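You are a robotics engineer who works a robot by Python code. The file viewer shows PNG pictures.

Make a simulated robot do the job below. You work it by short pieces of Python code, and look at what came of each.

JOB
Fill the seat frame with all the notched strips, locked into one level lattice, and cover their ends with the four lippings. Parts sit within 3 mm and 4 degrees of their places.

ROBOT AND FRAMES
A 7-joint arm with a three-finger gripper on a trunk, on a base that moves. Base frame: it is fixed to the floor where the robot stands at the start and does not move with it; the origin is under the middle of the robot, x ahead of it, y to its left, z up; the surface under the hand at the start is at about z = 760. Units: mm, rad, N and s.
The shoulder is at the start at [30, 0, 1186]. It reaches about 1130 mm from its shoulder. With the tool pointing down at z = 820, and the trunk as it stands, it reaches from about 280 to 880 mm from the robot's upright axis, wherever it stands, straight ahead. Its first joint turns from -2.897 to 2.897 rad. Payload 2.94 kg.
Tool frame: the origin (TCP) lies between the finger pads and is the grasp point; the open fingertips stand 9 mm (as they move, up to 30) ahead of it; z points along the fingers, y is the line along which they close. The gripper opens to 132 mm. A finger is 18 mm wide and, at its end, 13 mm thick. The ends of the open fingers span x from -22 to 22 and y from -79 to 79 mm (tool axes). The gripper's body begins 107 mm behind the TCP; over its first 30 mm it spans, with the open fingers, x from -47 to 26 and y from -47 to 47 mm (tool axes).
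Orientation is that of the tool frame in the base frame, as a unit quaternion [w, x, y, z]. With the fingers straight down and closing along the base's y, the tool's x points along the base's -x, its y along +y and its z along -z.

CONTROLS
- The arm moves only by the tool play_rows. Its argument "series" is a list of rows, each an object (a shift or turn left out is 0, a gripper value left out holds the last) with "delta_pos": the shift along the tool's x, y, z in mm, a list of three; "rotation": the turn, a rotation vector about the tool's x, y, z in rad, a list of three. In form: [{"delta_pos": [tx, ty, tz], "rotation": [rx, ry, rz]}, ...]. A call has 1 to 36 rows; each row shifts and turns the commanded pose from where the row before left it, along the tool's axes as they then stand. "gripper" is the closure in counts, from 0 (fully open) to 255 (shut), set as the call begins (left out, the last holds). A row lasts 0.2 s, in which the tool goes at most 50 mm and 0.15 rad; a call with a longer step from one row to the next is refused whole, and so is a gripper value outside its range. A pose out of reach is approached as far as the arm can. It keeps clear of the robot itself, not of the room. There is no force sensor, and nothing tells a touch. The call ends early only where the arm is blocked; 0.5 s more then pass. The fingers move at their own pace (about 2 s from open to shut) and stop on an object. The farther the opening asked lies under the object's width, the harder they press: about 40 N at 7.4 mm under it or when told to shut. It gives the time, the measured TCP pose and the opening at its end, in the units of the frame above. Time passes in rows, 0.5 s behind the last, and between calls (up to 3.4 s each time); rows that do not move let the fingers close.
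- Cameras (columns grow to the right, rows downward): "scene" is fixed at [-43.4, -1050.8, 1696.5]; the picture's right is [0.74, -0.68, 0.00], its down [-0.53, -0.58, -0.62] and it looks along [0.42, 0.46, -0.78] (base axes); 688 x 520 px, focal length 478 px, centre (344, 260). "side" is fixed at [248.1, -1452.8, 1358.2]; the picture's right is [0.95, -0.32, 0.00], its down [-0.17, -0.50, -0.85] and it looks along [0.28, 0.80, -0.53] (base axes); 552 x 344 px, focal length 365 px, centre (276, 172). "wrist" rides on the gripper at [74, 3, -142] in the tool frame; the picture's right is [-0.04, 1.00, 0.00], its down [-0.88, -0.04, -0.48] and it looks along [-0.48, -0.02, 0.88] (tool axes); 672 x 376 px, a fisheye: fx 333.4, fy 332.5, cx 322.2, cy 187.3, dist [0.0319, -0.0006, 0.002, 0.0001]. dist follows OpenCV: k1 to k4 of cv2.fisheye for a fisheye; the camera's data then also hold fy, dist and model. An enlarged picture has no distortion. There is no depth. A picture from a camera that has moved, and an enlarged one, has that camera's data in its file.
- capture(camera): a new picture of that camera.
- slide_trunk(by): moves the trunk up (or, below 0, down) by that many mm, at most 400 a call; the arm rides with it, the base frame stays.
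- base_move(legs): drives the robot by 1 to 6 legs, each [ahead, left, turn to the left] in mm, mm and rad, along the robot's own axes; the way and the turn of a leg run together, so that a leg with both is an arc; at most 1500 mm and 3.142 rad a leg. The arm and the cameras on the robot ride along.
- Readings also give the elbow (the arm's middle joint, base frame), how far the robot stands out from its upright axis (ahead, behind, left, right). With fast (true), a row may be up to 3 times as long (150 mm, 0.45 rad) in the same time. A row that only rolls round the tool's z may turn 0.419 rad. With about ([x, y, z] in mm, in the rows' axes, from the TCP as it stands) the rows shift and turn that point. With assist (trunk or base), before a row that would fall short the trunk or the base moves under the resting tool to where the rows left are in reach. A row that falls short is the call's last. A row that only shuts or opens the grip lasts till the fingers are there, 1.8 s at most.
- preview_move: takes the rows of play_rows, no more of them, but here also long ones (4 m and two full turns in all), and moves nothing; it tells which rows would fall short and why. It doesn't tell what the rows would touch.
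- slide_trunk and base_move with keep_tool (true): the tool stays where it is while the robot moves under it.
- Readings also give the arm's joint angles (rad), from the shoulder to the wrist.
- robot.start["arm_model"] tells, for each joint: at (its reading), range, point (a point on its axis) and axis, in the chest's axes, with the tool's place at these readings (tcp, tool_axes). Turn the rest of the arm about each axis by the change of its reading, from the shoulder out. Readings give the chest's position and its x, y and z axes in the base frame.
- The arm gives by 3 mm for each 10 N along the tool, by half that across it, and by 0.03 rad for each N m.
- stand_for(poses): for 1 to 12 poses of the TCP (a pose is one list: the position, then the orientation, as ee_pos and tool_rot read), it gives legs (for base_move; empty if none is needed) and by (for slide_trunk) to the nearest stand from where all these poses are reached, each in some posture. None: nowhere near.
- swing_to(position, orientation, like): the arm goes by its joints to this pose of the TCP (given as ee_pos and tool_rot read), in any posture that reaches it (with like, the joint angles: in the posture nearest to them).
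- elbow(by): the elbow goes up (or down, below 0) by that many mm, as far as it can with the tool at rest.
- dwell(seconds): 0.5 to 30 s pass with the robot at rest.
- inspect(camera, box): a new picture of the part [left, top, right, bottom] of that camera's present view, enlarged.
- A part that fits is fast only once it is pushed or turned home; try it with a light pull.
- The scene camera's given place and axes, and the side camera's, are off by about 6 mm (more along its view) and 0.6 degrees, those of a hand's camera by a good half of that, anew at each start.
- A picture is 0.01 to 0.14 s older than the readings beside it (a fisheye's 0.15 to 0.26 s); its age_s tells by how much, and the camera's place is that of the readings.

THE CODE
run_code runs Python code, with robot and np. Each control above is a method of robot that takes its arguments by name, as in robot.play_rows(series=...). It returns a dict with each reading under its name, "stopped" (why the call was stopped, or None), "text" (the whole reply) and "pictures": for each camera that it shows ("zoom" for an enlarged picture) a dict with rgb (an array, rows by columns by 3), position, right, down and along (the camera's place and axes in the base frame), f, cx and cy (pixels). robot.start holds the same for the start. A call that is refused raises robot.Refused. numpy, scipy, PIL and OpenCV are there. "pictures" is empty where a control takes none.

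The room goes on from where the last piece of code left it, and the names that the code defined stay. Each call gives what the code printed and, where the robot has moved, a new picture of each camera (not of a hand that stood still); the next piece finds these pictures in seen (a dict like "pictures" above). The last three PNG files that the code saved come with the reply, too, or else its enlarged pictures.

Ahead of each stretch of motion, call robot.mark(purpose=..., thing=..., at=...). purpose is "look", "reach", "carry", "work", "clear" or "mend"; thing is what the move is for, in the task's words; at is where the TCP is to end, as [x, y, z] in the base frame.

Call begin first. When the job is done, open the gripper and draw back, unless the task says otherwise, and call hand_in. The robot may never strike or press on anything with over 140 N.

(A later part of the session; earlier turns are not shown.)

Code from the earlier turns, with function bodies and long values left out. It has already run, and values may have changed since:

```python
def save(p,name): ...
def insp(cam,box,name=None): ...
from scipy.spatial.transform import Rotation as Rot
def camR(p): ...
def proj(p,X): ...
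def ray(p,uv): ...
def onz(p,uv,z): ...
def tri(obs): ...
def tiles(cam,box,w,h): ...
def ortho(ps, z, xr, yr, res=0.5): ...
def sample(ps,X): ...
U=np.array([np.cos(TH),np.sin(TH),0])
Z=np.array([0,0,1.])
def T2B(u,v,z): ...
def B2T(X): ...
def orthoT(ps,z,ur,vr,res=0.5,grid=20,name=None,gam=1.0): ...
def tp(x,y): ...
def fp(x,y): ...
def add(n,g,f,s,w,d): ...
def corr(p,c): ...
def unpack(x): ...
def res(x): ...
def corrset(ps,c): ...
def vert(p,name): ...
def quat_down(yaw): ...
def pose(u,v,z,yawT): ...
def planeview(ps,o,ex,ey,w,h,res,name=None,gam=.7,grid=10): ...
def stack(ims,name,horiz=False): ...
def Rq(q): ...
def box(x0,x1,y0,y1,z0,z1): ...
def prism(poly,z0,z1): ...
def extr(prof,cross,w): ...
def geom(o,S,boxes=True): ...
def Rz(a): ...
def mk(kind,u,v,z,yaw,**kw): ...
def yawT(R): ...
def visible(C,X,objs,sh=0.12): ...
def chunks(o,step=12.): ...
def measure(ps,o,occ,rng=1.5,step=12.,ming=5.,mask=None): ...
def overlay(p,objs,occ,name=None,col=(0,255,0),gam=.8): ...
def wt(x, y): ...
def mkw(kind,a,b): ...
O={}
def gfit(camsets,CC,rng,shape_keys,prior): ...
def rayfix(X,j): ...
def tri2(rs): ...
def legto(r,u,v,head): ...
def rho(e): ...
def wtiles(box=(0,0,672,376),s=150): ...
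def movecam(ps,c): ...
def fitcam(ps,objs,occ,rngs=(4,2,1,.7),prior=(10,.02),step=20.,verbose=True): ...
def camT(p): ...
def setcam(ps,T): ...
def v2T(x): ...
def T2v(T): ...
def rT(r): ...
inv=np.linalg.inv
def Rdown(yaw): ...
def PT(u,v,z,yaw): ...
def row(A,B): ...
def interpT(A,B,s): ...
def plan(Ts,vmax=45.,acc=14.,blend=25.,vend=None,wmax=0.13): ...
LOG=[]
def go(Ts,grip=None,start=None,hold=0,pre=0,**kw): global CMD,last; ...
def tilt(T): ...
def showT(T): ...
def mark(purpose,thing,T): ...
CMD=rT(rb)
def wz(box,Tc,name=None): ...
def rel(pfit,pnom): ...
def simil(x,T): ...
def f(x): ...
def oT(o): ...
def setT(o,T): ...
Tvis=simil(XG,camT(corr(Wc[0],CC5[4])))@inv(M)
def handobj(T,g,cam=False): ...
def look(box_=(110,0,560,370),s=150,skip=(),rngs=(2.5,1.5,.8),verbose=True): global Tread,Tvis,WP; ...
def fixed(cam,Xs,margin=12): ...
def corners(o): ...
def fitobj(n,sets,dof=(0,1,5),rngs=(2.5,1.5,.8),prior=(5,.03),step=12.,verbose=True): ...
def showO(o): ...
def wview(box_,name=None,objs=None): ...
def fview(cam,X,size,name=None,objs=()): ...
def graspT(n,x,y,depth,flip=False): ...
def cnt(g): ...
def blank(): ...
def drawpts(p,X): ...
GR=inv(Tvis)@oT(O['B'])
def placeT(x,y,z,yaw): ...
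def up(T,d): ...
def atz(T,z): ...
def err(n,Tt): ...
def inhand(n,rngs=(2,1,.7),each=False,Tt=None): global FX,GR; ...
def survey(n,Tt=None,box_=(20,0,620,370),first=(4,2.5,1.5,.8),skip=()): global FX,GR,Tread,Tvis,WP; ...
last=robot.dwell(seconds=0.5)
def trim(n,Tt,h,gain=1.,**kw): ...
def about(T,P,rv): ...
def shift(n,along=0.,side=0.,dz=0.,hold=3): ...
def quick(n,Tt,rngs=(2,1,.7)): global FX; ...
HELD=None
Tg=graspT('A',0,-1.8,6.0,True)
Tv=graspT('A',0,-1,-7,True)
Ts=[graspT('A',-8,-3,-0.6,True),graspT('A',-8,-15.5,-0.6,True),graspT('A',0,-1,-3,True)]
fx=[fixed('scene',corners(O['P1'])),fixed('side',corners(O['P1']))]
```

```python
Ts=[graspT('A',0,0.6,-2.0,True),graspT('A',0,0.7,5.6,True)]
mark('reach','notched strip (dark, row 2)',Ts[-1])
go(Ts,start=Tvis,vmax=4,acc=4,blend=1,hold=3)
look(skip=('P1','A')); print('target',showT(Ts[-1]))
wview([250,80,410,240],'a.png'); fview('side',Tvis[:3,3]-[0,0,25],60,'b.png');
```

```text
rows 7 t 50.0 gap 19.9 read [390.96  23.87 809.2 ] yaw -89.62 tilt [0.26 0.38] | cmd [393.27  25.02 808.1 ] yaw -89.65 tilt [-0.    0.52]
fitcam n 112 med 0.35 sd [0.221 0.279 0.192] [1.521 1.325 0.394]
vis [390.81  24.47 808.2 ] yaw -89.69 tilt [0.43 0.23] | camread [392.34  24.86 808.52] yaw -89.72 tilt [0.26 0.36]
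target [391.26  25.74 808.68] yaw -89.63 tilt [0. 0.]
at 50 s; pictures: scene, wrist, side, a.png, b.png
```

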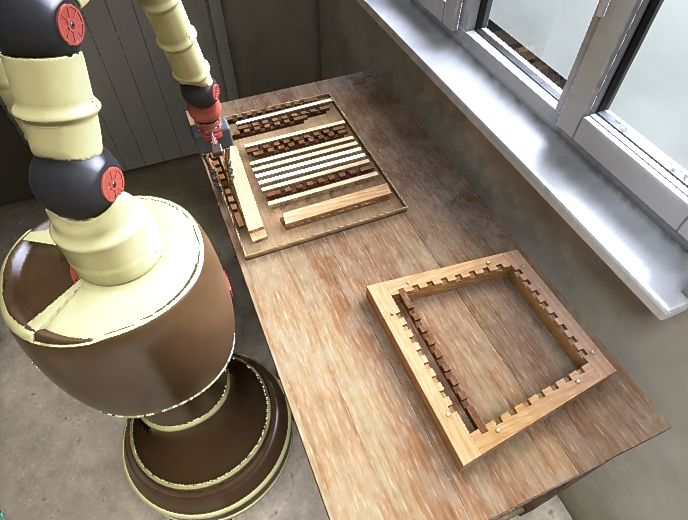

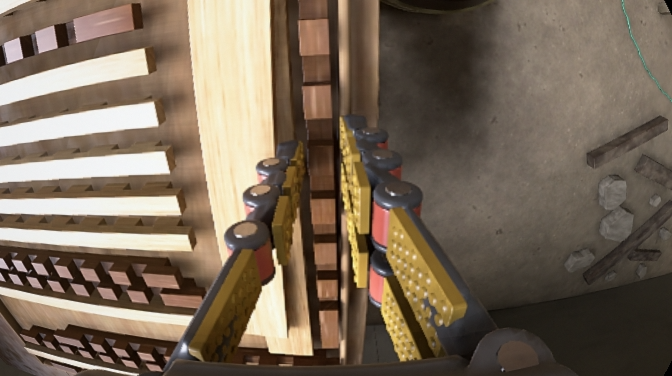

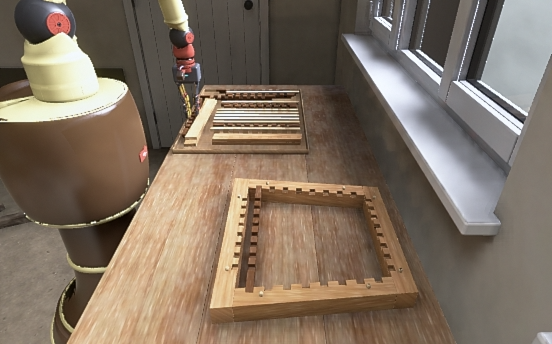

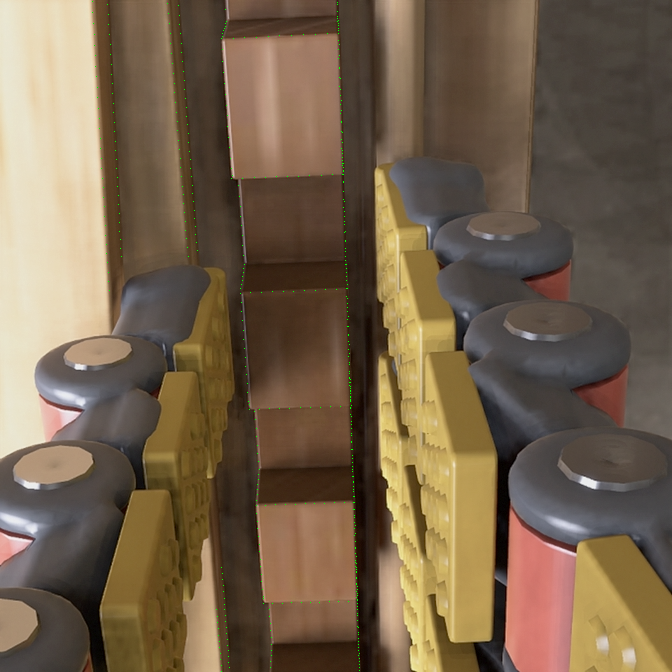

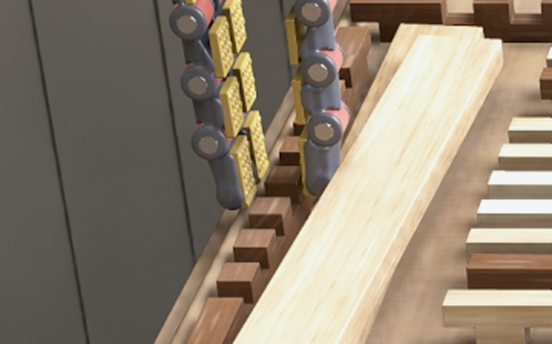

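```python
def grab(n,ask=9):
    global GR,HELD
    go([],grip=cnt(ask),hold=3)
    GR=inv(Tvis)@oT(O[n]); GR[1,3]=0.2; sgn=np.sign(GR[0,0]); GR[:3,:3]=Rz(0.005)@np.diag([sgn,-sgn,-1.]); HELD=n
mark('carry','notched strip (dark, row 2)',up(CMD,45))
grab('A')
go([up(CMD,45)],vmax=25,acc=8,hold=2)
survey('A',box_=(110,0,560,370),skip=('P1',))
wview([250,80,410,240],'a.png',['A']);
```

```text
rows 3 t 51.4 gap 14.2 read [391.1   24.35 808.9 ] yaw -89.56 tilt [0.2  0.28] | cmd [393.27  25.02 808.1 ] yaw -89.65 tilt [-0.    0.52]
rows 8 t 53.1 gap 14.2 read [391.58  24.2  854.8 ] yaw -89.56 tilt [0.13 0.19] | cmd [393.27  25.02 853.1 ] yaw -89.65 tilt [-0.    0.52]
fitcam n 312 med 0.26 sd [0.073 0.089 0.086] [0.363 0.3   0.18 ]
vis [390.95  23.44 853.72] yaw -89.70 tilt [0.11 0.25] | camread [392.75  22.87 853.3 ] yaw -89.62 tilt [0.22 0.19]
A [391.21  24.83 830.29] yaw 90.45 pitch -0.06 roll 0.29 n [51, 55, 65] med 0.45 sd [0.07 0.03 0.07 0.1  0.08 0.03]
  GR [-1.29 -0.23 23.43] [ 2.6  5.4 -7.1]
at 53 s; pictures: scene, wrist, side, a.png
```

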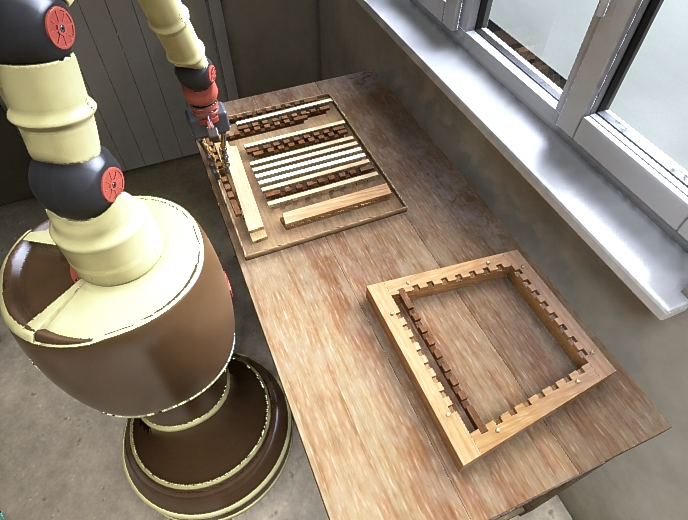

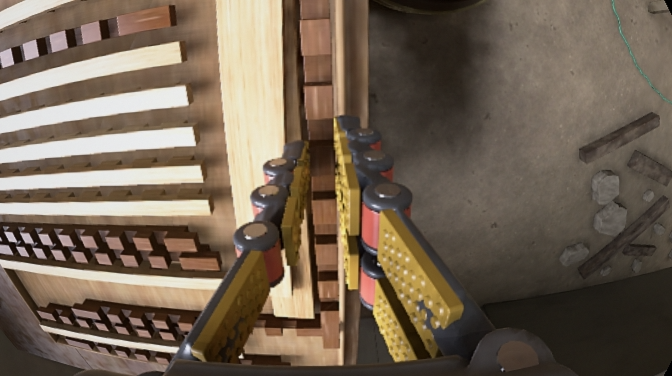

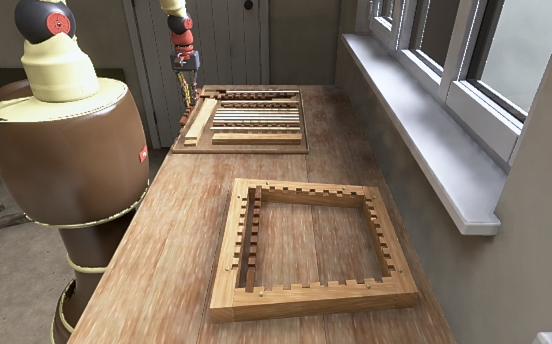

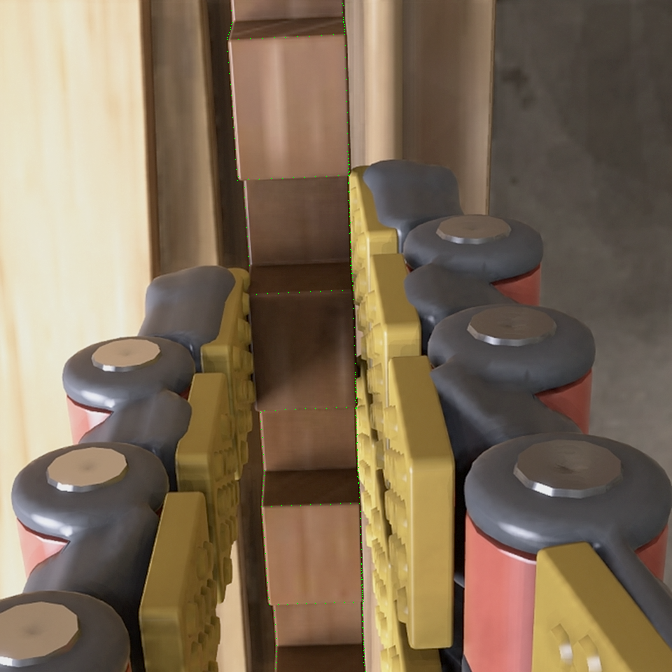

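```python
def carry(n,Tt,h=23.,via=(),zc=885,**kw):
    Th=up(Tt,h-1)@inv(GR); Ts=list(via)+[atz(Th,max(zc,Th[2,3]+25)),Th]
    go(Ts,blend=40,hold=3); return survey(n,Tt,**kw)
TT=placeT(-87.5,0,0,90)
mark('carry','notched strip (dark, row 2)',TT@inv(GR))
carry('A',TT,via=[atz(PT(430,-30,0,-90),885)])
trim('A',TT,12.0); blank()
```

```text
rows 25 t 58.9 gap 14.2 read [ 703.08 -660.71  852.6 ] yaw -90.61 tilt [0.39 0.15] | cmd [ 704.42 -661.2   848.74] yaw -90.57 tilt [0.41 0.31]
fixed cams only:  A err: along 0.89  side 1.87 / 0.70  up 25.01 / 23.57  roll -0.75
fitcam n 148 med 0.49 sd [0.089 0.079 0.083] [0.349 0.313 0.17 ]
vis [ 702.93 -661.52  850.56] yaw -90.63 tilt [0.36 0.13] | camread [ 703.72 -661.63  851.84] yaw -90.68 tilt [0.34 0.05]
A [ 703.32 -659.01  827.94] yaw 89.45 pitch -0.12 roll -1.06 n [28, 77, 63] med 0.61 sd [0.05 0.03 0.08 0.07 0.1  0.03]
  GR [-2.46 -0.22 22.63] [ 1.3  4.5 12.4]
  A err: along 0.76  side 1.90 / 1.12  up 25.00 / 24.26  roll -1.06
rows 7 t 60.4 gap 14.2 read [ 705.61 -660.97  837.4 ] yaw -90.61 tilt [-0.24  0.45] | cmd [ 706.36 -661.98  836.11] yaw -90.44 tilt [-0.65  0.44]
fixed cams only:  A err: along -0.41  side 0.24 / -0.77  up 10.43 / 10.96  roll -0.34
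fitcam n 123 med 0.43 sd [0.096 0.086 0.086] [0.418 0.335 0.189]
vis [ 704.93 -661.68  837.35] yaw -90.62 tilt [-0.19  0.43] | camread [ 705.68 -662.07  837.65] yaw -90.59 tilt [-0.18  0.33]
A [ 705.02 -660.24  814.06] yaw 89.41 pitch 0.08 roll -0.49 n [41, 76, 63] med 0.46 sd [0.04 0.02 0.06 0.08 0.08 0.03]
  GR [-1.27 -0.15 23.3 ] [ 0.5  6.1 11.8]
  A err: along -0.45  side 0.29 / -0.68  up 10.51 / 10.98  roll -0.49
at 60 s; pictures: scene, wrist, side, z.png
```

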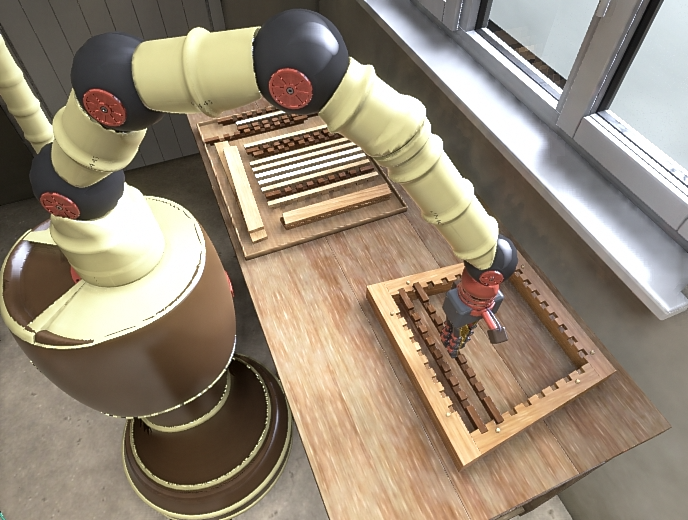

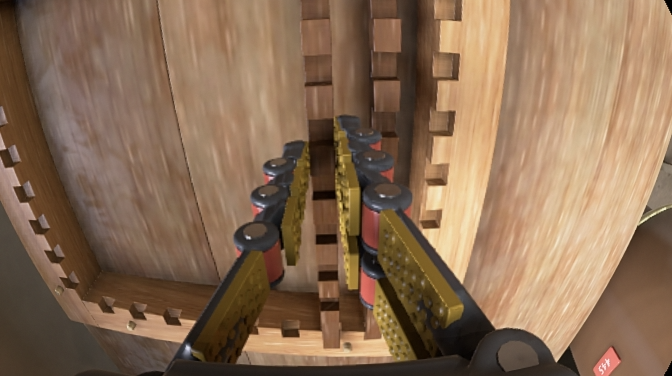

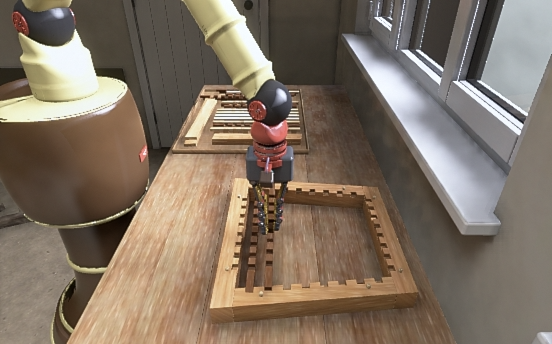

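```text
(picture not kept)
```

```python
def toolfor(Tobj):
    """tool pose that puts the held part at Tobj, with the tool's roll kept upright"""
    G=GR.copy(); e=Rot.from_matrix(GR[:3,:3]); y=GR[:3,1].copy(); x=GR[:3,0]
    y[2]=0; y-=x*(x@y); y/=np.linalg.norm(y); G[:3,1]=y; G[:3,2]=np.cross(x,y)
    return Tobj@inv(G)
def off(Tt,along=0.,side=0.,h=0.,yaw=0.,pitch=0.): return Tt@v2T(np.array([along,side,h,0,-np.radians(pitch),np.radians(yaw)]))
def step(n,Tt,pts,vmax=4,hold=3,**kw):
    go([toolfor(off(Tt,*p)) for p in pts],start=Tvis,vmax=vmax,acc=4,blend=.3,hold=hold,wmax=0.01); return survey(n,Tt,first=(2.5,1.5,.8),**kw)
step('A',TT,[(0,0,10.2),(0,0,6.5)]); blank()
```

```text
rows 6 t 61.7 gap 14.2 read [ 706.98 -659.75  833.6 ] yaw -90.13 tilt [-0.21  0.29] | cmd [ 706.06 -661.49  831.87] yaw -90.27 tilt [-0.46  0.36]
fixed cams only:  A err: along 0.62  side -1.69 / 0.48  up 10.37 / 3.72  roll -0.47
fitcam n 132 med 0.38 sd [0.089 0.088 0.087] [0.452 0.308 0.193]
vis [ 705.43 -660.64  833.7 ] yaw -90.09 tilt [-0.25  0.25] | camread [ 706.84 -660.93  833.56] yaw -90.14 tilt [-0.11  0.26]
A [ 705.43 -659.17  810.33] yaw 89.93 pitch -1.15 roll -0.58 n [42, 75, 65] med 0.46 sd [0.04 0.02 0.06 0.07 0.07 0.03]
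  GR [-1.36 -0.1  23.37] [ 0.2 24.5 14.4]
  A err: along 0.61  side -1.62 / 0.43  up 10.44 / 3.60  roll -0.58
at 62 s; pictures: scene, wrist, side, z.png
```

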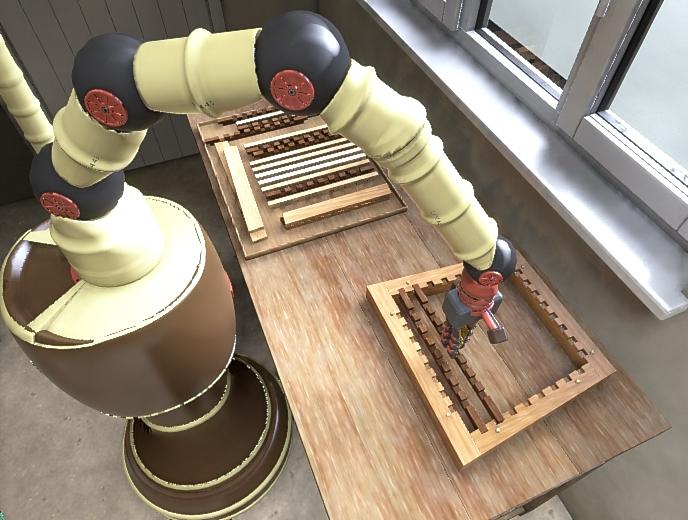

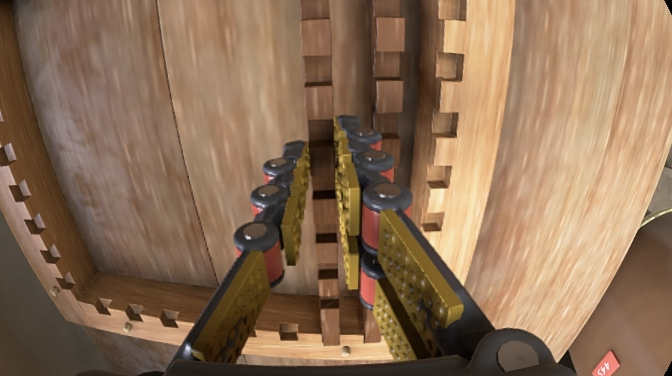

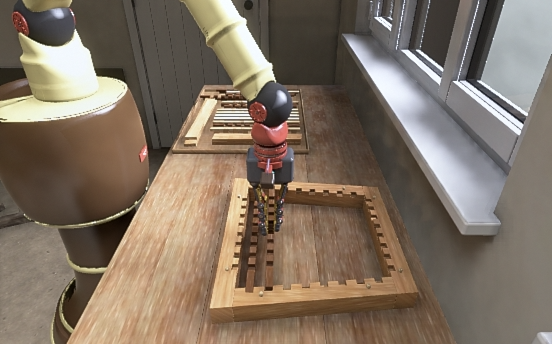

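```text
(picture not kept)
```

```python
for c_,r_,v_ in LOG:
    e=Rot.from_matrix(v_[:3,:3]@c_[:3,:3].T).as_rotvec()
    def eul(T): return np.degrees([T[0,2],T[1,2],np.arctan2(T[1,0],T[0,0])])
    print('cmd',np.round(c_[:3,3],2),np.round(eul(c_),2),' vis',np.round(v_[:3,3],2),np.round(eul(v_),2),'rd',np.round(eul(r_),2),' d',np.round(v_[:3,3]-c_[:3,3],2),np.round(eul(v_)-eul(c_),2))
print(last['text'])
```

```text
cmd [481.64 -56.23 825.06] [  -0.07    0.34 -109.08]  vis [479.76 -56.76 825.24] [  -0.23    0.27 -109.27] rd [  -0.12    0.18 -109.27]  d [-1.88 -0.54  0.18] [-0.16 -0.07 -0.19]
cmd [481.64 -56.23 825.06] [  -0.07    0.34 -109.08]  vis [479.76 -56.77 825.24] [  -0.23    0.27 -109.27] rd [  -0.12    0.18 -109.27]  d [-1.88 -0.54  0.18] [-0.16 -0.07 -0.18]
cmd [477.71 -54.34 807.08] [   0.16    0.07 -109.14]  vis [477.45 -53.8  808.9 ] [   0.18   -0.05 -109.2 ] rd [  -0.07   -0.16 -109.29]  d [-0.26  0.53  1.82] [ 0.02 -0.12 -0.06]
cmd [477.71 -54.34 807.08] [   0.16    0.07 -109.14]  vis [476.54 -54.52 805.2 ] [   0.12   -0.03 -109.23] rd [   0.14   -0.05 -109.19]  d [-1.18 -0.18 -1.88] [-0.04 -0.11 -0.08]
cmd [477.68 -54.41 847.08] [   0.16    0.07 -109.14]  vis [476.55 -52.28 846.35] [  -0.01   -0.12 -109.25] rd [   0.     -0.14 -109.28]  d [-1.14  2.13 -0.73] [-0.17 -0.2  -0.11]
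cmd [ 435.79 -786.51  845.19] [   0.3     0.07 -109.43]  vis [ 435.47 -787.51  846.55] [   0.14   -0.01 -109.29] rd [   0.09   -0.16 -109.37]  d [-0.31 -1.01  1.35] [-0.16 -0.08  0.14]
cmd [ 435.79 -786.51  845.19] [   0.3     0.07 -109.43]  vis [ 435.48 -787.46  846.57] [   0.14   -0.09 -109.28] rd [   0.09   -0.16 -109.37]  d [-0.31 -0.95  1.38] [-0.16 -0.16  0.14]
cmd [ 435.79 -786.51  845.19] [   0.3     0.07 -109.43]  vis [ 435.92 -785.78  846.45] [   0.16   -0.06 -109.29] rd [   0.1    -0.12 -109.35]  d [0.13 0.73 1.26] [-0.14 -0.13  0.14]
cmd [ 433.24 -785.08  834.43] [  -0.25    0.13 -109.76]  vis [ 432.74 -785.06  834.95] [  -0.34   -0.08 -109.79] rd [  -0.37   -0.14 -109.77]  d [-0.5   0.01  0.52] [-0.09 -0.21 -0.03]
cmd [ 433.75 -784.25  833.72] [  -0.2     0.09 -109.62]  vis [ 432.65 -784.18  834.04] [  -0.31   -0.09 -109.79] rd [  -0.34   -0.14 -109.75]  d [-1.1   0.08  0.32] [-0.1  -0.18 -0.17]
cmd [ 434.34 -784.43  833.77] [  -0.08    0.07 -109.47]  vis [ 433.95 -784.56  834.93] [  -0.34    0.04 -109.3 ] rd [  -0.28    0.01 -109.34]  d [-0.39 -0.13  1.16] [-0.27 -0.03  0.17]
cmd [ 433.69 -784.26  827.62] [   0.08   -0.08 -109.81]  vis [ 433.43 -783.97  828.94] [  -0.05   -0.25 -109.8 ] rd [  -0.06   -0.31 -109.82]  d [-0.26  0.29  1.32] [-0.13 -0.16  0.  ]
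cmd [ 433.53 -784.72  820.7 ] [  -0.06    0.27 -109.84]  vis [ 432.85 -784.92  823.41] [  -0.16   -0.07 -109.84] rd [  -0.08   -0.1  -109.83]  d [-0.68 -0.2   2.72] [-0.09 -0.34 -0.01]
cmd [ 366.9  -102.45  824.28] [  -0.     -0.   -109.89]  vis [ 364.33 -101.4   821.75] [  -0.06   -0.01 -109.85] rd [   0.02   -0.15 -109.81]  d [-2.57  1.05 -2.53] [-0.06 -0.01  0.04]
cmd [ 383.86 -108.68  817.84] [   0.06    0.01 -109.8 ]  vis [ 382.73 -107.86  817.12] [   0.03   -0.14 -109.95] rd [   0.12   -0.32 -109.91]  d [-1.14  0.81 -0.71] [-0.03 -0.16 -0.15]
cmd [ 382.61 -108.49  809.  ] [   0.03    0.16 -109.6 ]  vis [ 381.05 -105.81  809.71] [   0.09   -0.43 -109.47] rd [   0.15   -0.18 -109.44]  d [-1.56  2.68  0.71] [ 0.05 -0.58  0.13]
cmd [ 380.53 -109.37  816.57] [  -0.05    0.58 -109.24]  vis [ 378.9  -107.95  817.17] [  -0.22    0.09 -109.22] rd [  -0.22    0.17 -109.31]  d [-1.63  1.42  0.6 ] [-0.17 -0.49  0.02]
cmd [ 379.06 -107.69  808.1 ] [   0.17    0.49 -109.15]  vis [ 376.56 -107.39  808.2 ] [   0.48    0.08 -109.19] rd [   0.37    0.25 -109.22]  d [-2.5   0.3   0.11] [ 0.31 -0.41 -0.05]
cmd [ 379.06 -107.69  853.1 ] [   0.17    0.49 -109.15]  vis [ 376.35 -108.4   853.72] [   0.19    0.2  -109.2 ] rd [   0.27    0.11 -109.12]  d [-2.72 -0.72  0.62] [ 0.02 -0.29 -0.05]
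cmd [ 443.3  -858.41  848.74] [   0.49    0.15 -110.07]  vis [ 441.79 -858.22  850.56] [   0.38    0.   -110.13] rd [   0.34   -0.06 -110.18]  d [-1.51  0.19  1.82] [-0.11 -0.15 -0.06]
cmd [ 444.87 -859.8   836.11] [  -0.47    0.63 -109.94]  vis [ 443.62 -859.04  837.35] [  -0.03    0.47 -110.12] rd [  -0.06    0.37 -110.09]  d [-1.25  0.76  1.24] [ 0.44 -0.16 -0.18]
cmd [ 444.75 -859.24  831.87] [  -0.32    0.49 -109.77]  vis [ 444.44 -858.22  833.7 ] [  -0.15    0.32 -109.59] rd [  -0.01    0.28 -109.64]  d [-0.31  1.02  1.83] [ 0.16 -0.17  0.18]
t: 61.7
ee_pos: [446.2, -857.9, 833.6]
tool_rot: [0.001, -0.576, 0.817, 0.003]
finger_gap: 14.2
joint angles: [0.552, 0.667, 0.531, 1.292, 0.005, 0.653, -2.107]
elbow: [258.5, -637.4, 1411.3]
joints allow a turn about the tool's z of: [5.061, -0.873]
trunk travel left (down, up): [-254.0, 286.0]
robot x, y, heading: [-2.5, -353.0, -0.319]
stands out: [652.0, 274.0, 270.0, 436.0]
chest position: [1.8, -355.1, 1189.0]
chest axes: [[0.9487, -0.3162, -0.0052], [0.3162, 0.9487, 0.002], [0.0043, -0.0036, 1.0]]
at 62 s; pictures: none, as the robot has not moved
```

```python
def rel_moves(Tt,pts,vmax=3.,hold=3,blend=.3):
    """waypoints (along, side, dz, yaw deg[, pitch deg]) from the commanded pose, in the axes of the place Tt, turning about the held part's middle"""
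    P=O[HELD]['t'].copy() if HELD else CMD[:3,3].copy(); Ts=[]
    for p in pts:
        pit=p[4] if len(p)>4 else 0.
        T=about(CMD,P,np.radians(p[3])*Z-np.radians(pit)*Tt[:3,1]); T[:3,3]+=Tt[:3,:3]@np.array(p[:3],float); Ts.append(T)
    go(Ts,vmax=vmax,acc=4,blend=blend,hold=hold,wmax=0.002*vmax)
rel_moves(TT,[(-0.3,0.2,-2.5,-0.1),(-0.3,1.7,-2.8,-0.55),(-0.3,0.7,-4.5,-0.25)],vmax=1.5)
survey('A',TT,first=(4,2.5,1.5,.8)); blank()
```

```text
rows 10 t 63.8 gap 14.2 read [ 705.13 -660.83  831.  ] yaw -90.55 tilt [-0.27  0.61] | cmd [ 705.35 -661.79  827.37] yaw -90.52 tilt [-0.46  0.36]
fixed cams only:  A err: along -0.20  side -0.23 / -0.31  up 5.62 / 0.20  roll -0.37
fitcam n 120 med 0.34 sd [0.09  0.089 0.091] [0.485 0.321 0.196]
vis [ 705.12 -661.55  829.54] yaw -90.60 tilt [-0.39  0.51] | camread [ 706.45 -661.12  829.93] yaw -90.68 tilt [-0.34  0.48]
A [ 705.07 -660.    806.23] yaw 89.56 pitch -0.93 roll -0.41 n [42, 71, 59] med 0.48 sd [0.04 0.02 0.06 0.08 0.08 0.03]
  GR [-1.34 -0.1  23.31] [ 2.6 25.2 14.1]
  A err: along -0.22  side -0.18 / -0.31  up 5.69 / 0.15  roll -0.41
at 64 s; pictures: scene, wrist, side, z.png
```

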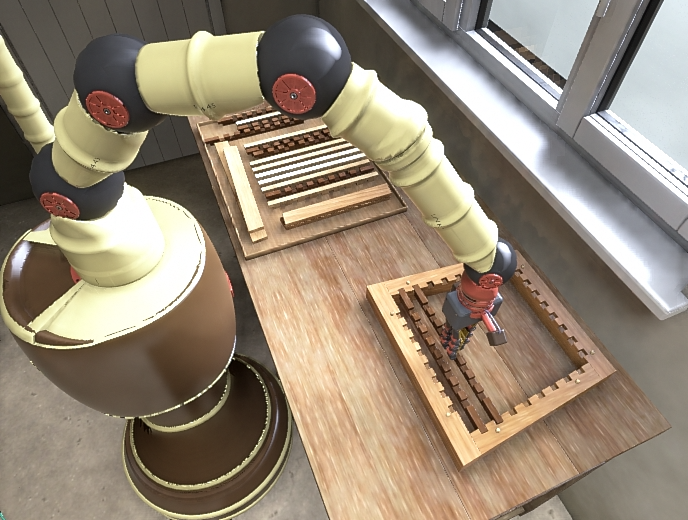

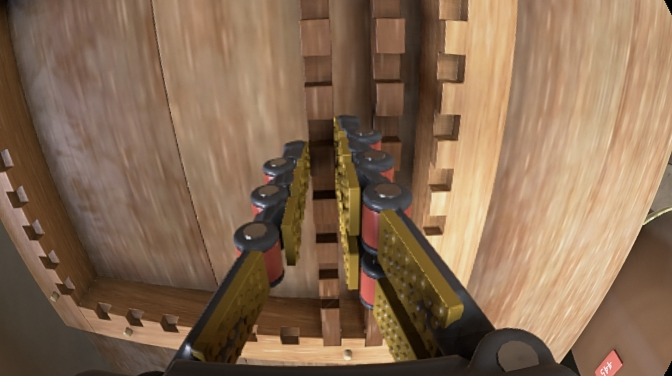

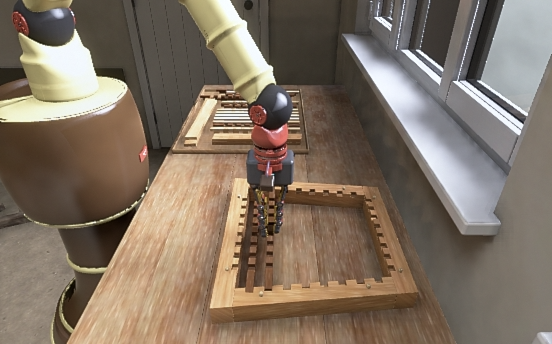

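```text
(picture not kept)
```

```python
rel_moves(TT,[(0.2,0.2,-3.6,0)],vmax=3)
quick('A',TT,rngs=(4,2,1,.7)); blank()
```

```text
rows 6 t 65.1 gap 14.2 read [ 704.59 -661.97  826.3 ] yaw -90.55 tilt [-0.27  0.61] | cmd [ 705.15 -661.59  823.77] yaw -90.52 tilt [-0.46  0.36]
  A err: along -0.50  side -0.31 / -0.29  up 0.02 / 0.27  roll -0.27
at 65 s; pictures: scene, wrist, side, z.png
```

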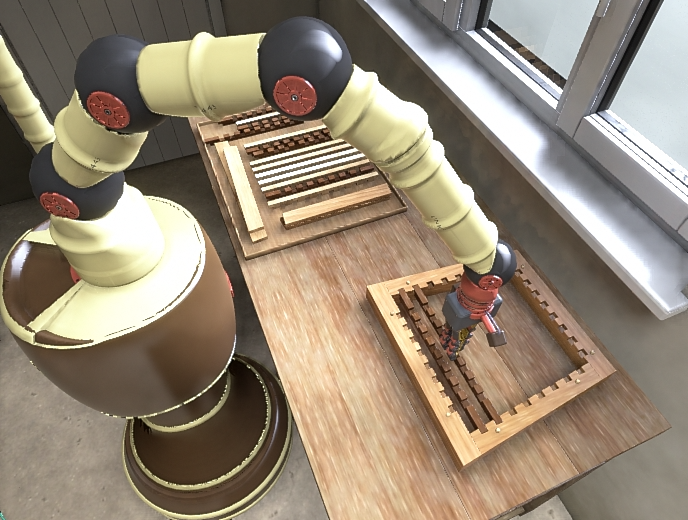

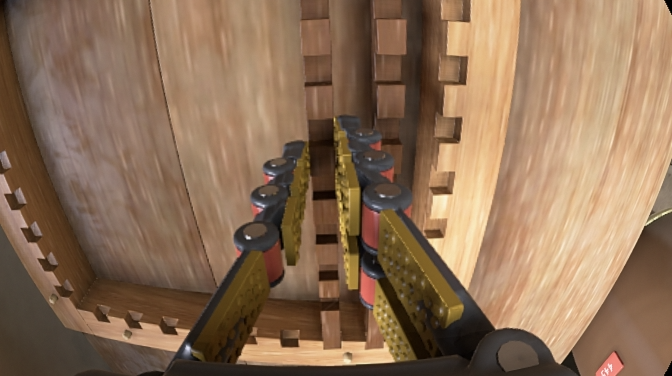

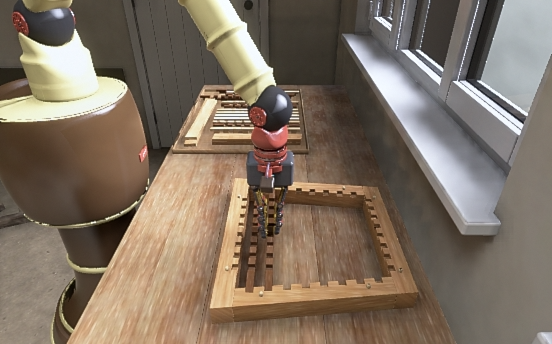

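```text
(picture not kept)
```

```python
def centre(n,Tt,tol=0.22,nmax=3,D=None):
    for i in range(nmax):
        if D is None: D=inv(Tt)@oT(O[n])
        a,s_=D[0,3],D[1,3]
        if abs(a)<tol and abs(s_)<tol+.08: break
        rel_moves(Tt,[(-a*1.3 if abs(a)>.12 else 0,-s_*1.2 if abs(s_)>.12 else 0,0,0)],vmax=.5,hold=2); D=quick(n,Tt)
centre('A',TT); blank()
```

```text
rows 4 t 66.0 gap 14.2 read [ 704.91 -660.8   827.6 ] yaw -90.55 tilt [-0.24  0.45] | cmd [ 704.8  -660.93  823.77] yaw -90.52 tilt [-0.46  0.36]
  A err: along 0.48  side 0.43 / -0.01  up 0.04 / 0.25  roll -0.33
rows 4 t 66.9 gap 14.2 read [ 705.89 -662.36  827.6 ] yaw -90.55 tilt [-0.24  0.45] | cmd [ 705.04 -661.55  823.77] yaw -90.52 tilt [-0.46  0.36]
  A err: along -0.66  side 0.55 / 0.25  up 0.10 / 0.23  roll -0.41
rows 5 t 68.0 gap 14.2 read [ 705.24 -659.94  827.6 ] yaw -90.55 tilt [-0.24  0.45] | cmd [ 705.53 -660.7   823.77] yaw -90.52 tilt [-0.46  0.36]
  A err: along 0.60  side 0.29 / -0.14  up 0.10 / 0.25  roll -0.32
at 68 s; pictures: scene, wrist, side, z.png
```

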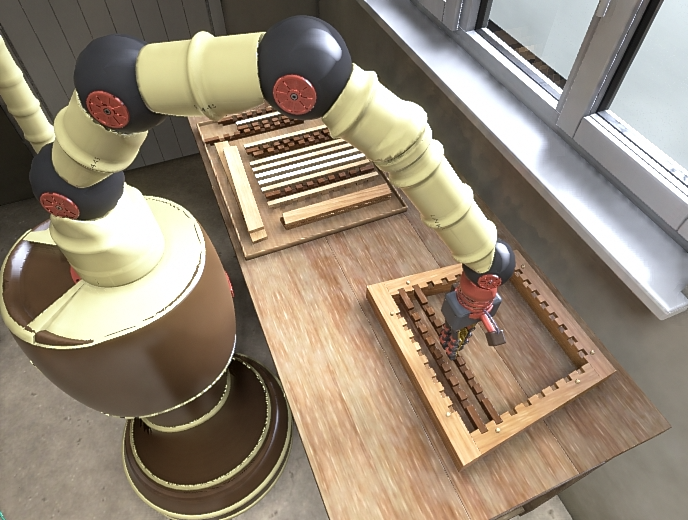

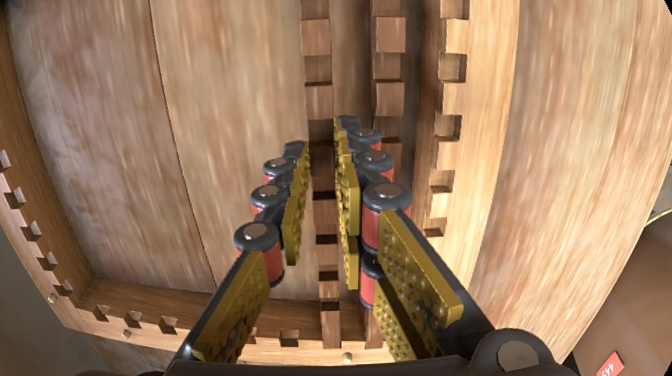

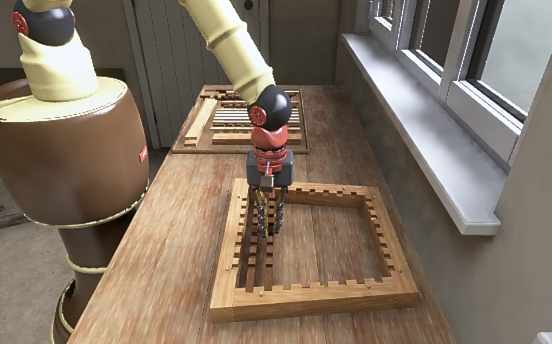

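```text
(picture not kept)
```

```python
PL={'B':placeT(-122.5,0,0,90),'A':TT}
def release(n,g=22):
    global HELD
    mark('clear','notched strip' if n[0] not in 'SP' else 'lipping',up(CMD,55)); HELD=None
    go([],grip=cnt(g),hold=2)
def travel(Tg,zc=885,grip=None,mid=None):
    A=atz(CMD,max(zc-10,CMD[2,3]+30)); B=atz(Tg,max(zc,Tg[2,3]+30))
    go([A]+([mid] if mid is not None else [])+[B,Tg],blend=40,hold=4,grip=grip)
release('A',23)
Tg=graspT('F',-67.5,0,-8); print(showT(Tg))
mark('reach','notched strip (dark, row 4)',graspT('F',-67.5,0,14))
travel(Tg)
look(); 
for n in ('B','A'): quick(n,PL[n])
wview([250,80,410,240],'a.png');
```

```text
rows 2 t 69.2 gap 23.0 read [ 704.17 -660.21  825.3 ] yaw -90.55 tilt [-0.24  0.45] | cmd [ 705.53 -660.7   823.77] yaw -90.52 tilt [-0.46  0.36]
[478.09 232.96 822.24] yaw -0.32 tilt [0. 0.]
rows 31 t 76.3 gap 23.0 read [476.04 232.97 822.3 ] yaw -0.54 tilt [ 0.26 -0.19] | cmd [478.09 232.96 822.24] yaw -0.32 tilt [-0. -0.]
fitcam n 190 med 0.45 sd [0.141 0.13  0.055] [0.617 0.757 0.235]
vis [475.1  233.4  821.46] yaw -0.58 tilt [ 0.14 -0.33] | camread [476.36 232.9  822.45] yaw -0.54 tilt [ 0.13 -0.23]
  B err: along 0.13  side 0.21 / 0.40  up 0.11 / 0.21  roll -0.00
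  A err: along 0.59  side 0.30 / -0.25  up 0.16 / 0.07  roll -0.17
at 76 s; pictures: scene, wrist, side, a.png
```

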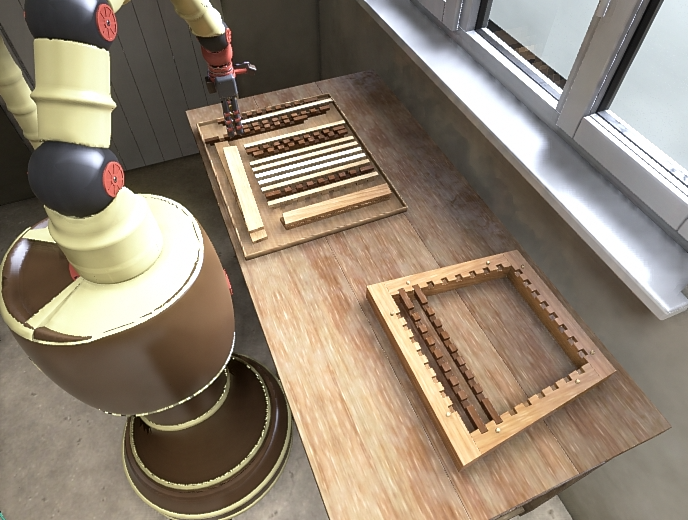

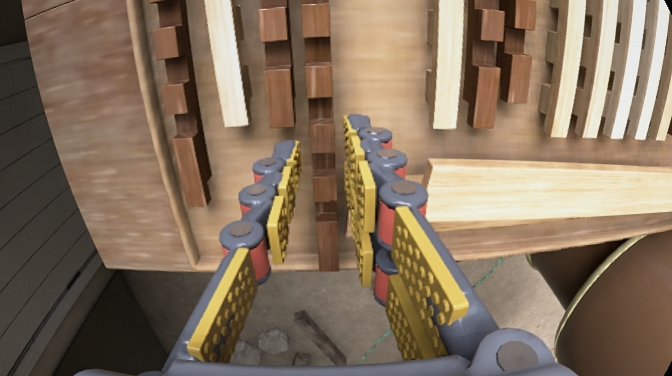

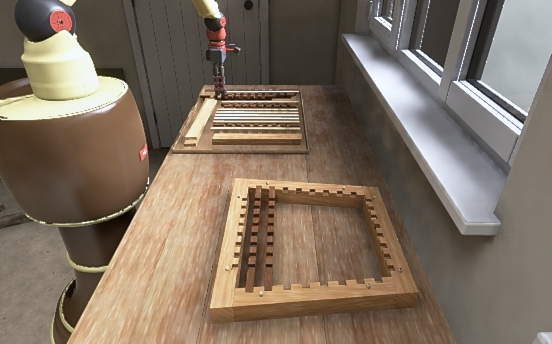

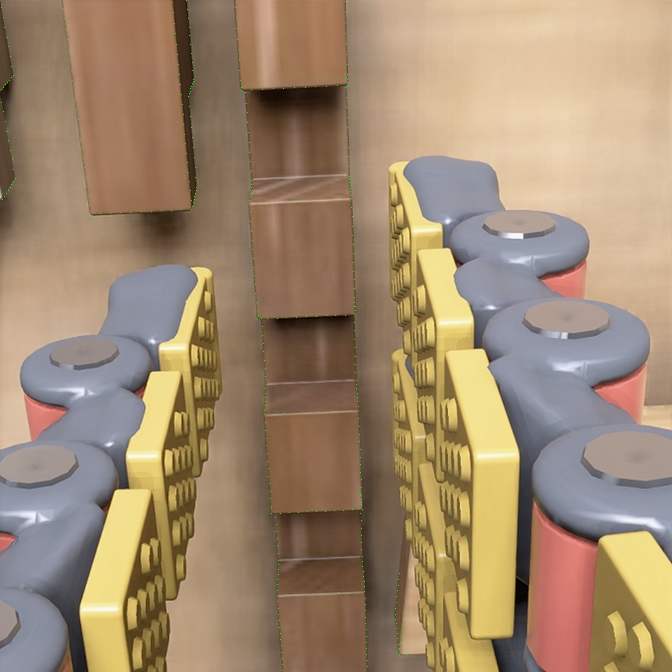

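```python
def flip(n):
    O[n]['R']=O[n]['R']@Rz(np.pi)
    if 'sk' in O[n]: a,b=O[n]['sk']; O[n]['sk']=(-b,-a)
def grab(n,ask=9,Tnow=None):
    global GR,HELD
    Tn=Tvis if Tnow is None else Tnow
    if O[n]['R'][:,0]@Tn[:3,0]>0: flip(n)
    go([],grip=cnt(ask),hold=2)
    GR=inv(Tn)@oT(O[n]); GR[1,3]=0.; x=GR[:3,0].copy(); x[1]=0; x/=np.linalg.norm(x); GR[:3,0]=x; GR[:3,1]=[0,1,0]; GR[:3,2]=np.cross(x,[0,1,0]); HELD=n
    return last['finger_gap']
def carry(n,Tt,h=23.,via=(),zc=885,**kw):
    Th=up(toolfor(Tt),h-1.3); Th[:3,3]+=0.8*U
    Ts=[atz(CMD,zc-15)]+list(via)+[atz(Th,max(zc,Th[2,3]+25)),Th]
    go(Ts,blend=35,hold=4); return survey(n,Tt,**kw)
Tg=graspT('F',-68,0,14)
go([Tg],start=Tvis,vmax=12,acc=6)
TT=PL['F']=placeT(-17.5,0,0,90)
mark('carry','notched strip (dark, row 4)',PT(775,-592,819,-90))
g=grab('F',Tnow=Tg)
if 12<g<16:
    carry('F',TT)
blank()
```

```text
rows 5 t 77.7 gap 23.0 read [478.37 233.26 799.3 ] yaw 0.05 tilt [ 0.26 -0.19] | cmd [480.53 232.66 801.01] yaw -0.07 tilt [-0.14  0.32]
rows 2 t 79.0 gap 14.0 read [478.56 233.33 799.4 ] yaw -0.08 tilt [ 0.02 -0.11] | cmd [480.53 232.66 801.01] yaw -0.07 tilt [-0.14  0.32]
rows 30 t 85.8 gap 14.0 read [ 775.15 -594.02  845.7 ] yaw -90.45 tilt [0.16 0.03] | cmd [ 776.12 -592.3   840.72] yaw -90.42 tilt [0. 0.]
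fixed cams only:  F err: along 0.31  side 0.48 / -0.02  up 27.32 / 27.46  roll -0.10
fitcam n 236 med 0.42 sd [0.072 0.07  0.039] [0.354 0.244 0.134]
vis [ 775.15 -593.34  845.13] yaw -90.43 tilt [ 0.01 -0.03] | camread [ 774.68 -592.74  845.69] yaw -90.44 tilt [-0.06 -0.03]
F [ 774.57 -660.07  830.71] yaw 89.49 pitch -0.02 roll -0.09 n [26, 77, 76] med 0.51 sd [0.04 0.03 0.07 0.07 0.08 0.03]
  GR [66.72  0.09 14.45] [-1.4 -0.1  1.4]
  F err: along 0.23  side 0.50 / 0.01  up 27.46 / 27.33  roll -0.09
at 86 s; pictures: scene, wrist, side, z.png
```

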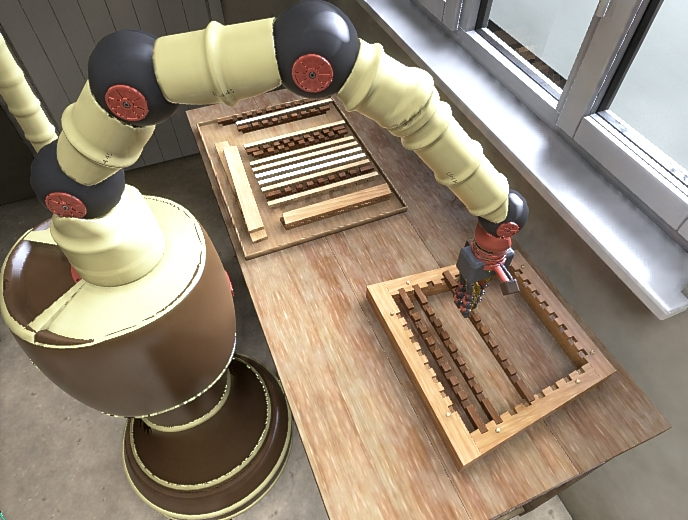

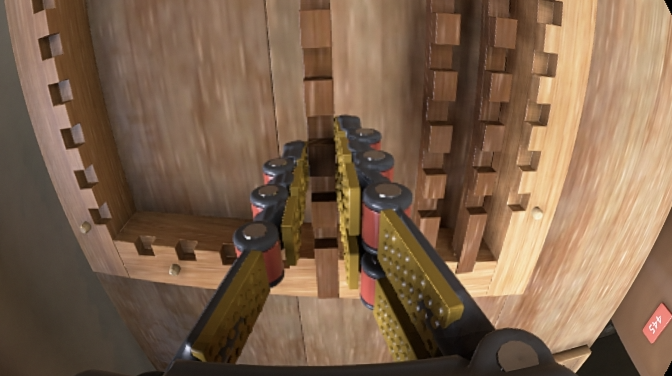

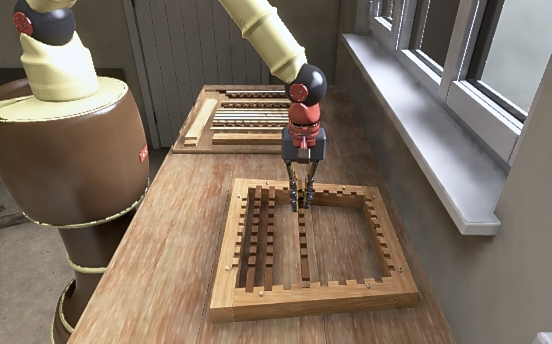

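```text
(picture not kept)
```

```python
def down(n,Tt,h,vmax=9,hold=2,pre=()):
    D=inv(Tt)@oT(O[n]); dz=h-D[2,3]; T=up(CMD,dz); O[n]['t']=O[n]['t']+[0,0,dz]
    go([T],vmax=vmax,acc=5,hold=hold); return quick(n,Tt,rngs=(4,2,1,.7))
down('F',TT,6.5); blank()
```

```text
rows 7 t 87.3 gap 14.0 read [ 775.36 -591.61  822.9 ] yaw -90.29 tilt [ 0.03 -0.16] | cmd [ 776.12 -592.3   819.82] yaw -90.42 tilt [0. 0.]
  F err: along 0.54  side -0.34 / -0.29  up 0.03 / 6.62  roll -0.12
at 87 s; pictures: scene, wrist, side, z.png
```

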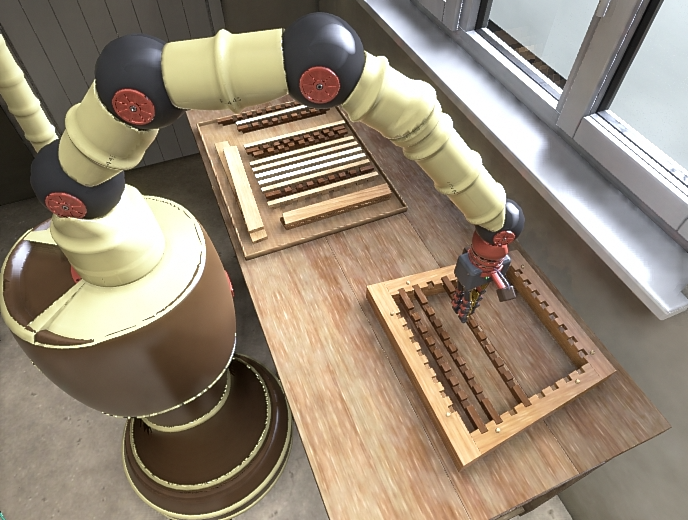

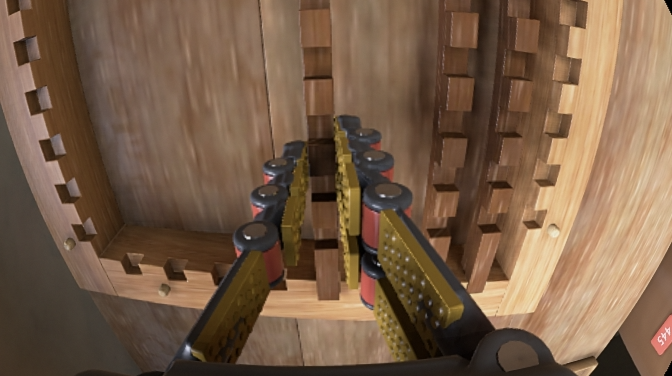

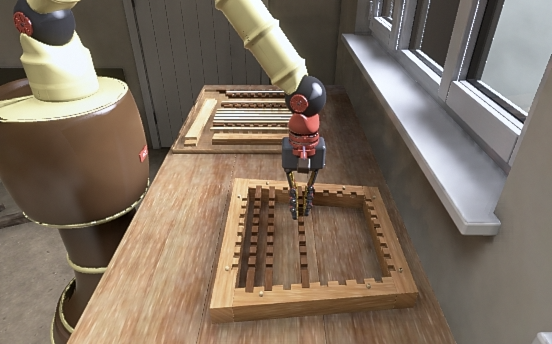

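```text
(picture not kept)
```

```python
go([up(CMD,-5.5)],vmax=4,acc=4,hold=2); O['F']['t'][2]-=3; O['F']['R']=TT[:3,:3].copy()
quick('F',TT,rngs=(4,2,1,.7)); blank()
```

```text
rows 5 t 88.4 gap 14.0 read [ 775.61 -591.42  818.5 ] yaw -90.45 tilt [-0.17 -0.44] | cmd [ 776.12 -592.3   814.32] yaw -90.42 tilt [0. 0.]
  F err: along 0.64  side -0.34 / -0.35  up 0.05 / 1.32  roll -0.13
at 88 s; pictures: scene, wrist, side, z.png
```

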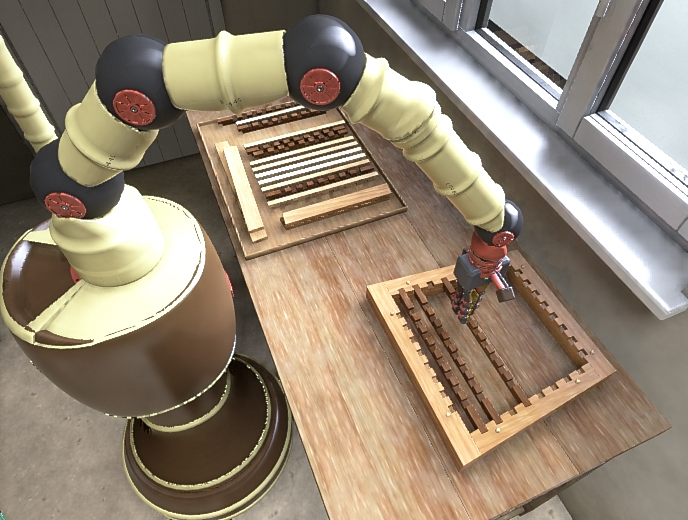

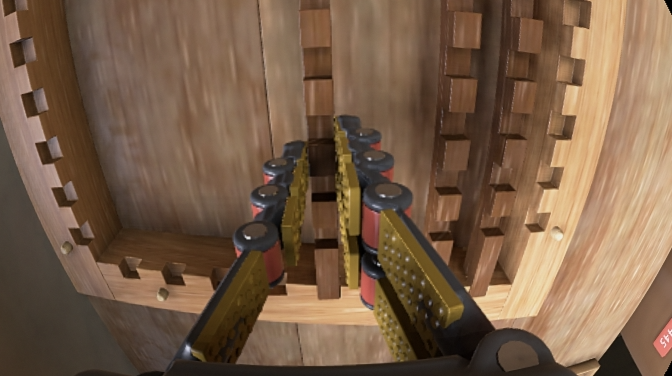

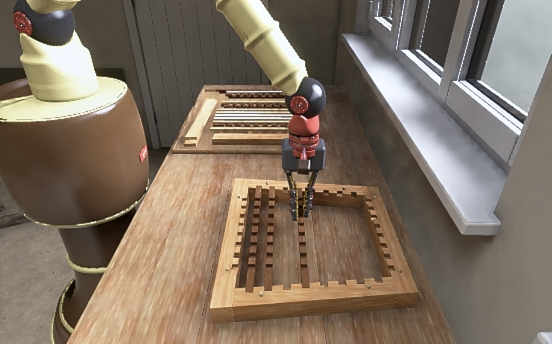

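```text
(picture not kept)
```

```python
rel_moves(TT,[(0,0.9,-1.5,0)],vmax=3,hold=1)
release('F',20)
Tg=graspT('G',0,-1.8,-6); Tc=Tg.copy(); Tc[:3,3]+=2.3*U
mark('reach','notched strip (dark, row 7)',graspT('G',0,-1.8,13))
travel(Tc)
look(); print('target',showT(Tg))
quick('F',PL['F'])
fitobj('G',[WP]); fitobj('L8',[WP]); fitobj('H',[WP])
wview([250,80,410,240],'a.png');
```

```text
rows 3 t 89.1 gap 14.0 read [ 775.38 -592.56  817.1 ] yaw -90.45 tilt [ 0.24 -0.45] | cmd [ 775.22 -592.29  812.82] yaw -90.42 tilt [0. 0.]
rows 2 t 90.1 gap 20.5 read [ 774.49 -590.65  815.2 ] yaw -90.45 tilt [ 0.08 -0.48] | cmd [ 775.22 -592.29  812.82] yaw -90.42 tilt [0. 0.]
rows 30 t 96.9 gap 20.5 read [640.83 249.32 818.9 ] yaw -0.20 tilt [ 0.15 -0.21] | cmd [643.61 251.79 820.21] yaw -0.34 tilt [0. 0.]
fitcam n 234 med 0.46 sd [0.071 0.104 0.056] [0.487 0.38  0.181]
vis [641.28 251.59 818.15] yaw -0.21 tilt [ 0.13 -0.39] | camread [643.21 250.93 819.08] yaw -0.19 tilt [ 0.18 -0.29]
target [641.31 251.79 820.21] yaw -0.34 tilt [0. 0.]
  F err: along 0.64  side -0.39 / -0.01  up -0.01 / 0.09  roll 0.27
G [641.3  253.52 784.51] yaw -0.31 pitch 0.00 roll 0.00 n [54] med 0.55 sd [0.05 0.04 0.07]
L8 [652.99 283.42 784.51] yaw 1.26 pitch 0.00 roll 0.00 n [29] med 0.20 sd [0.17 0.03 0.05]
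H [607.64 312.25 784.52] yaw -1.13 pitch 0.00 roll 0.00 n [39] med 0.20 sd [0.04 0.08 0.17]
at 97 s; pictures: scene, wrist, side, a.png
```

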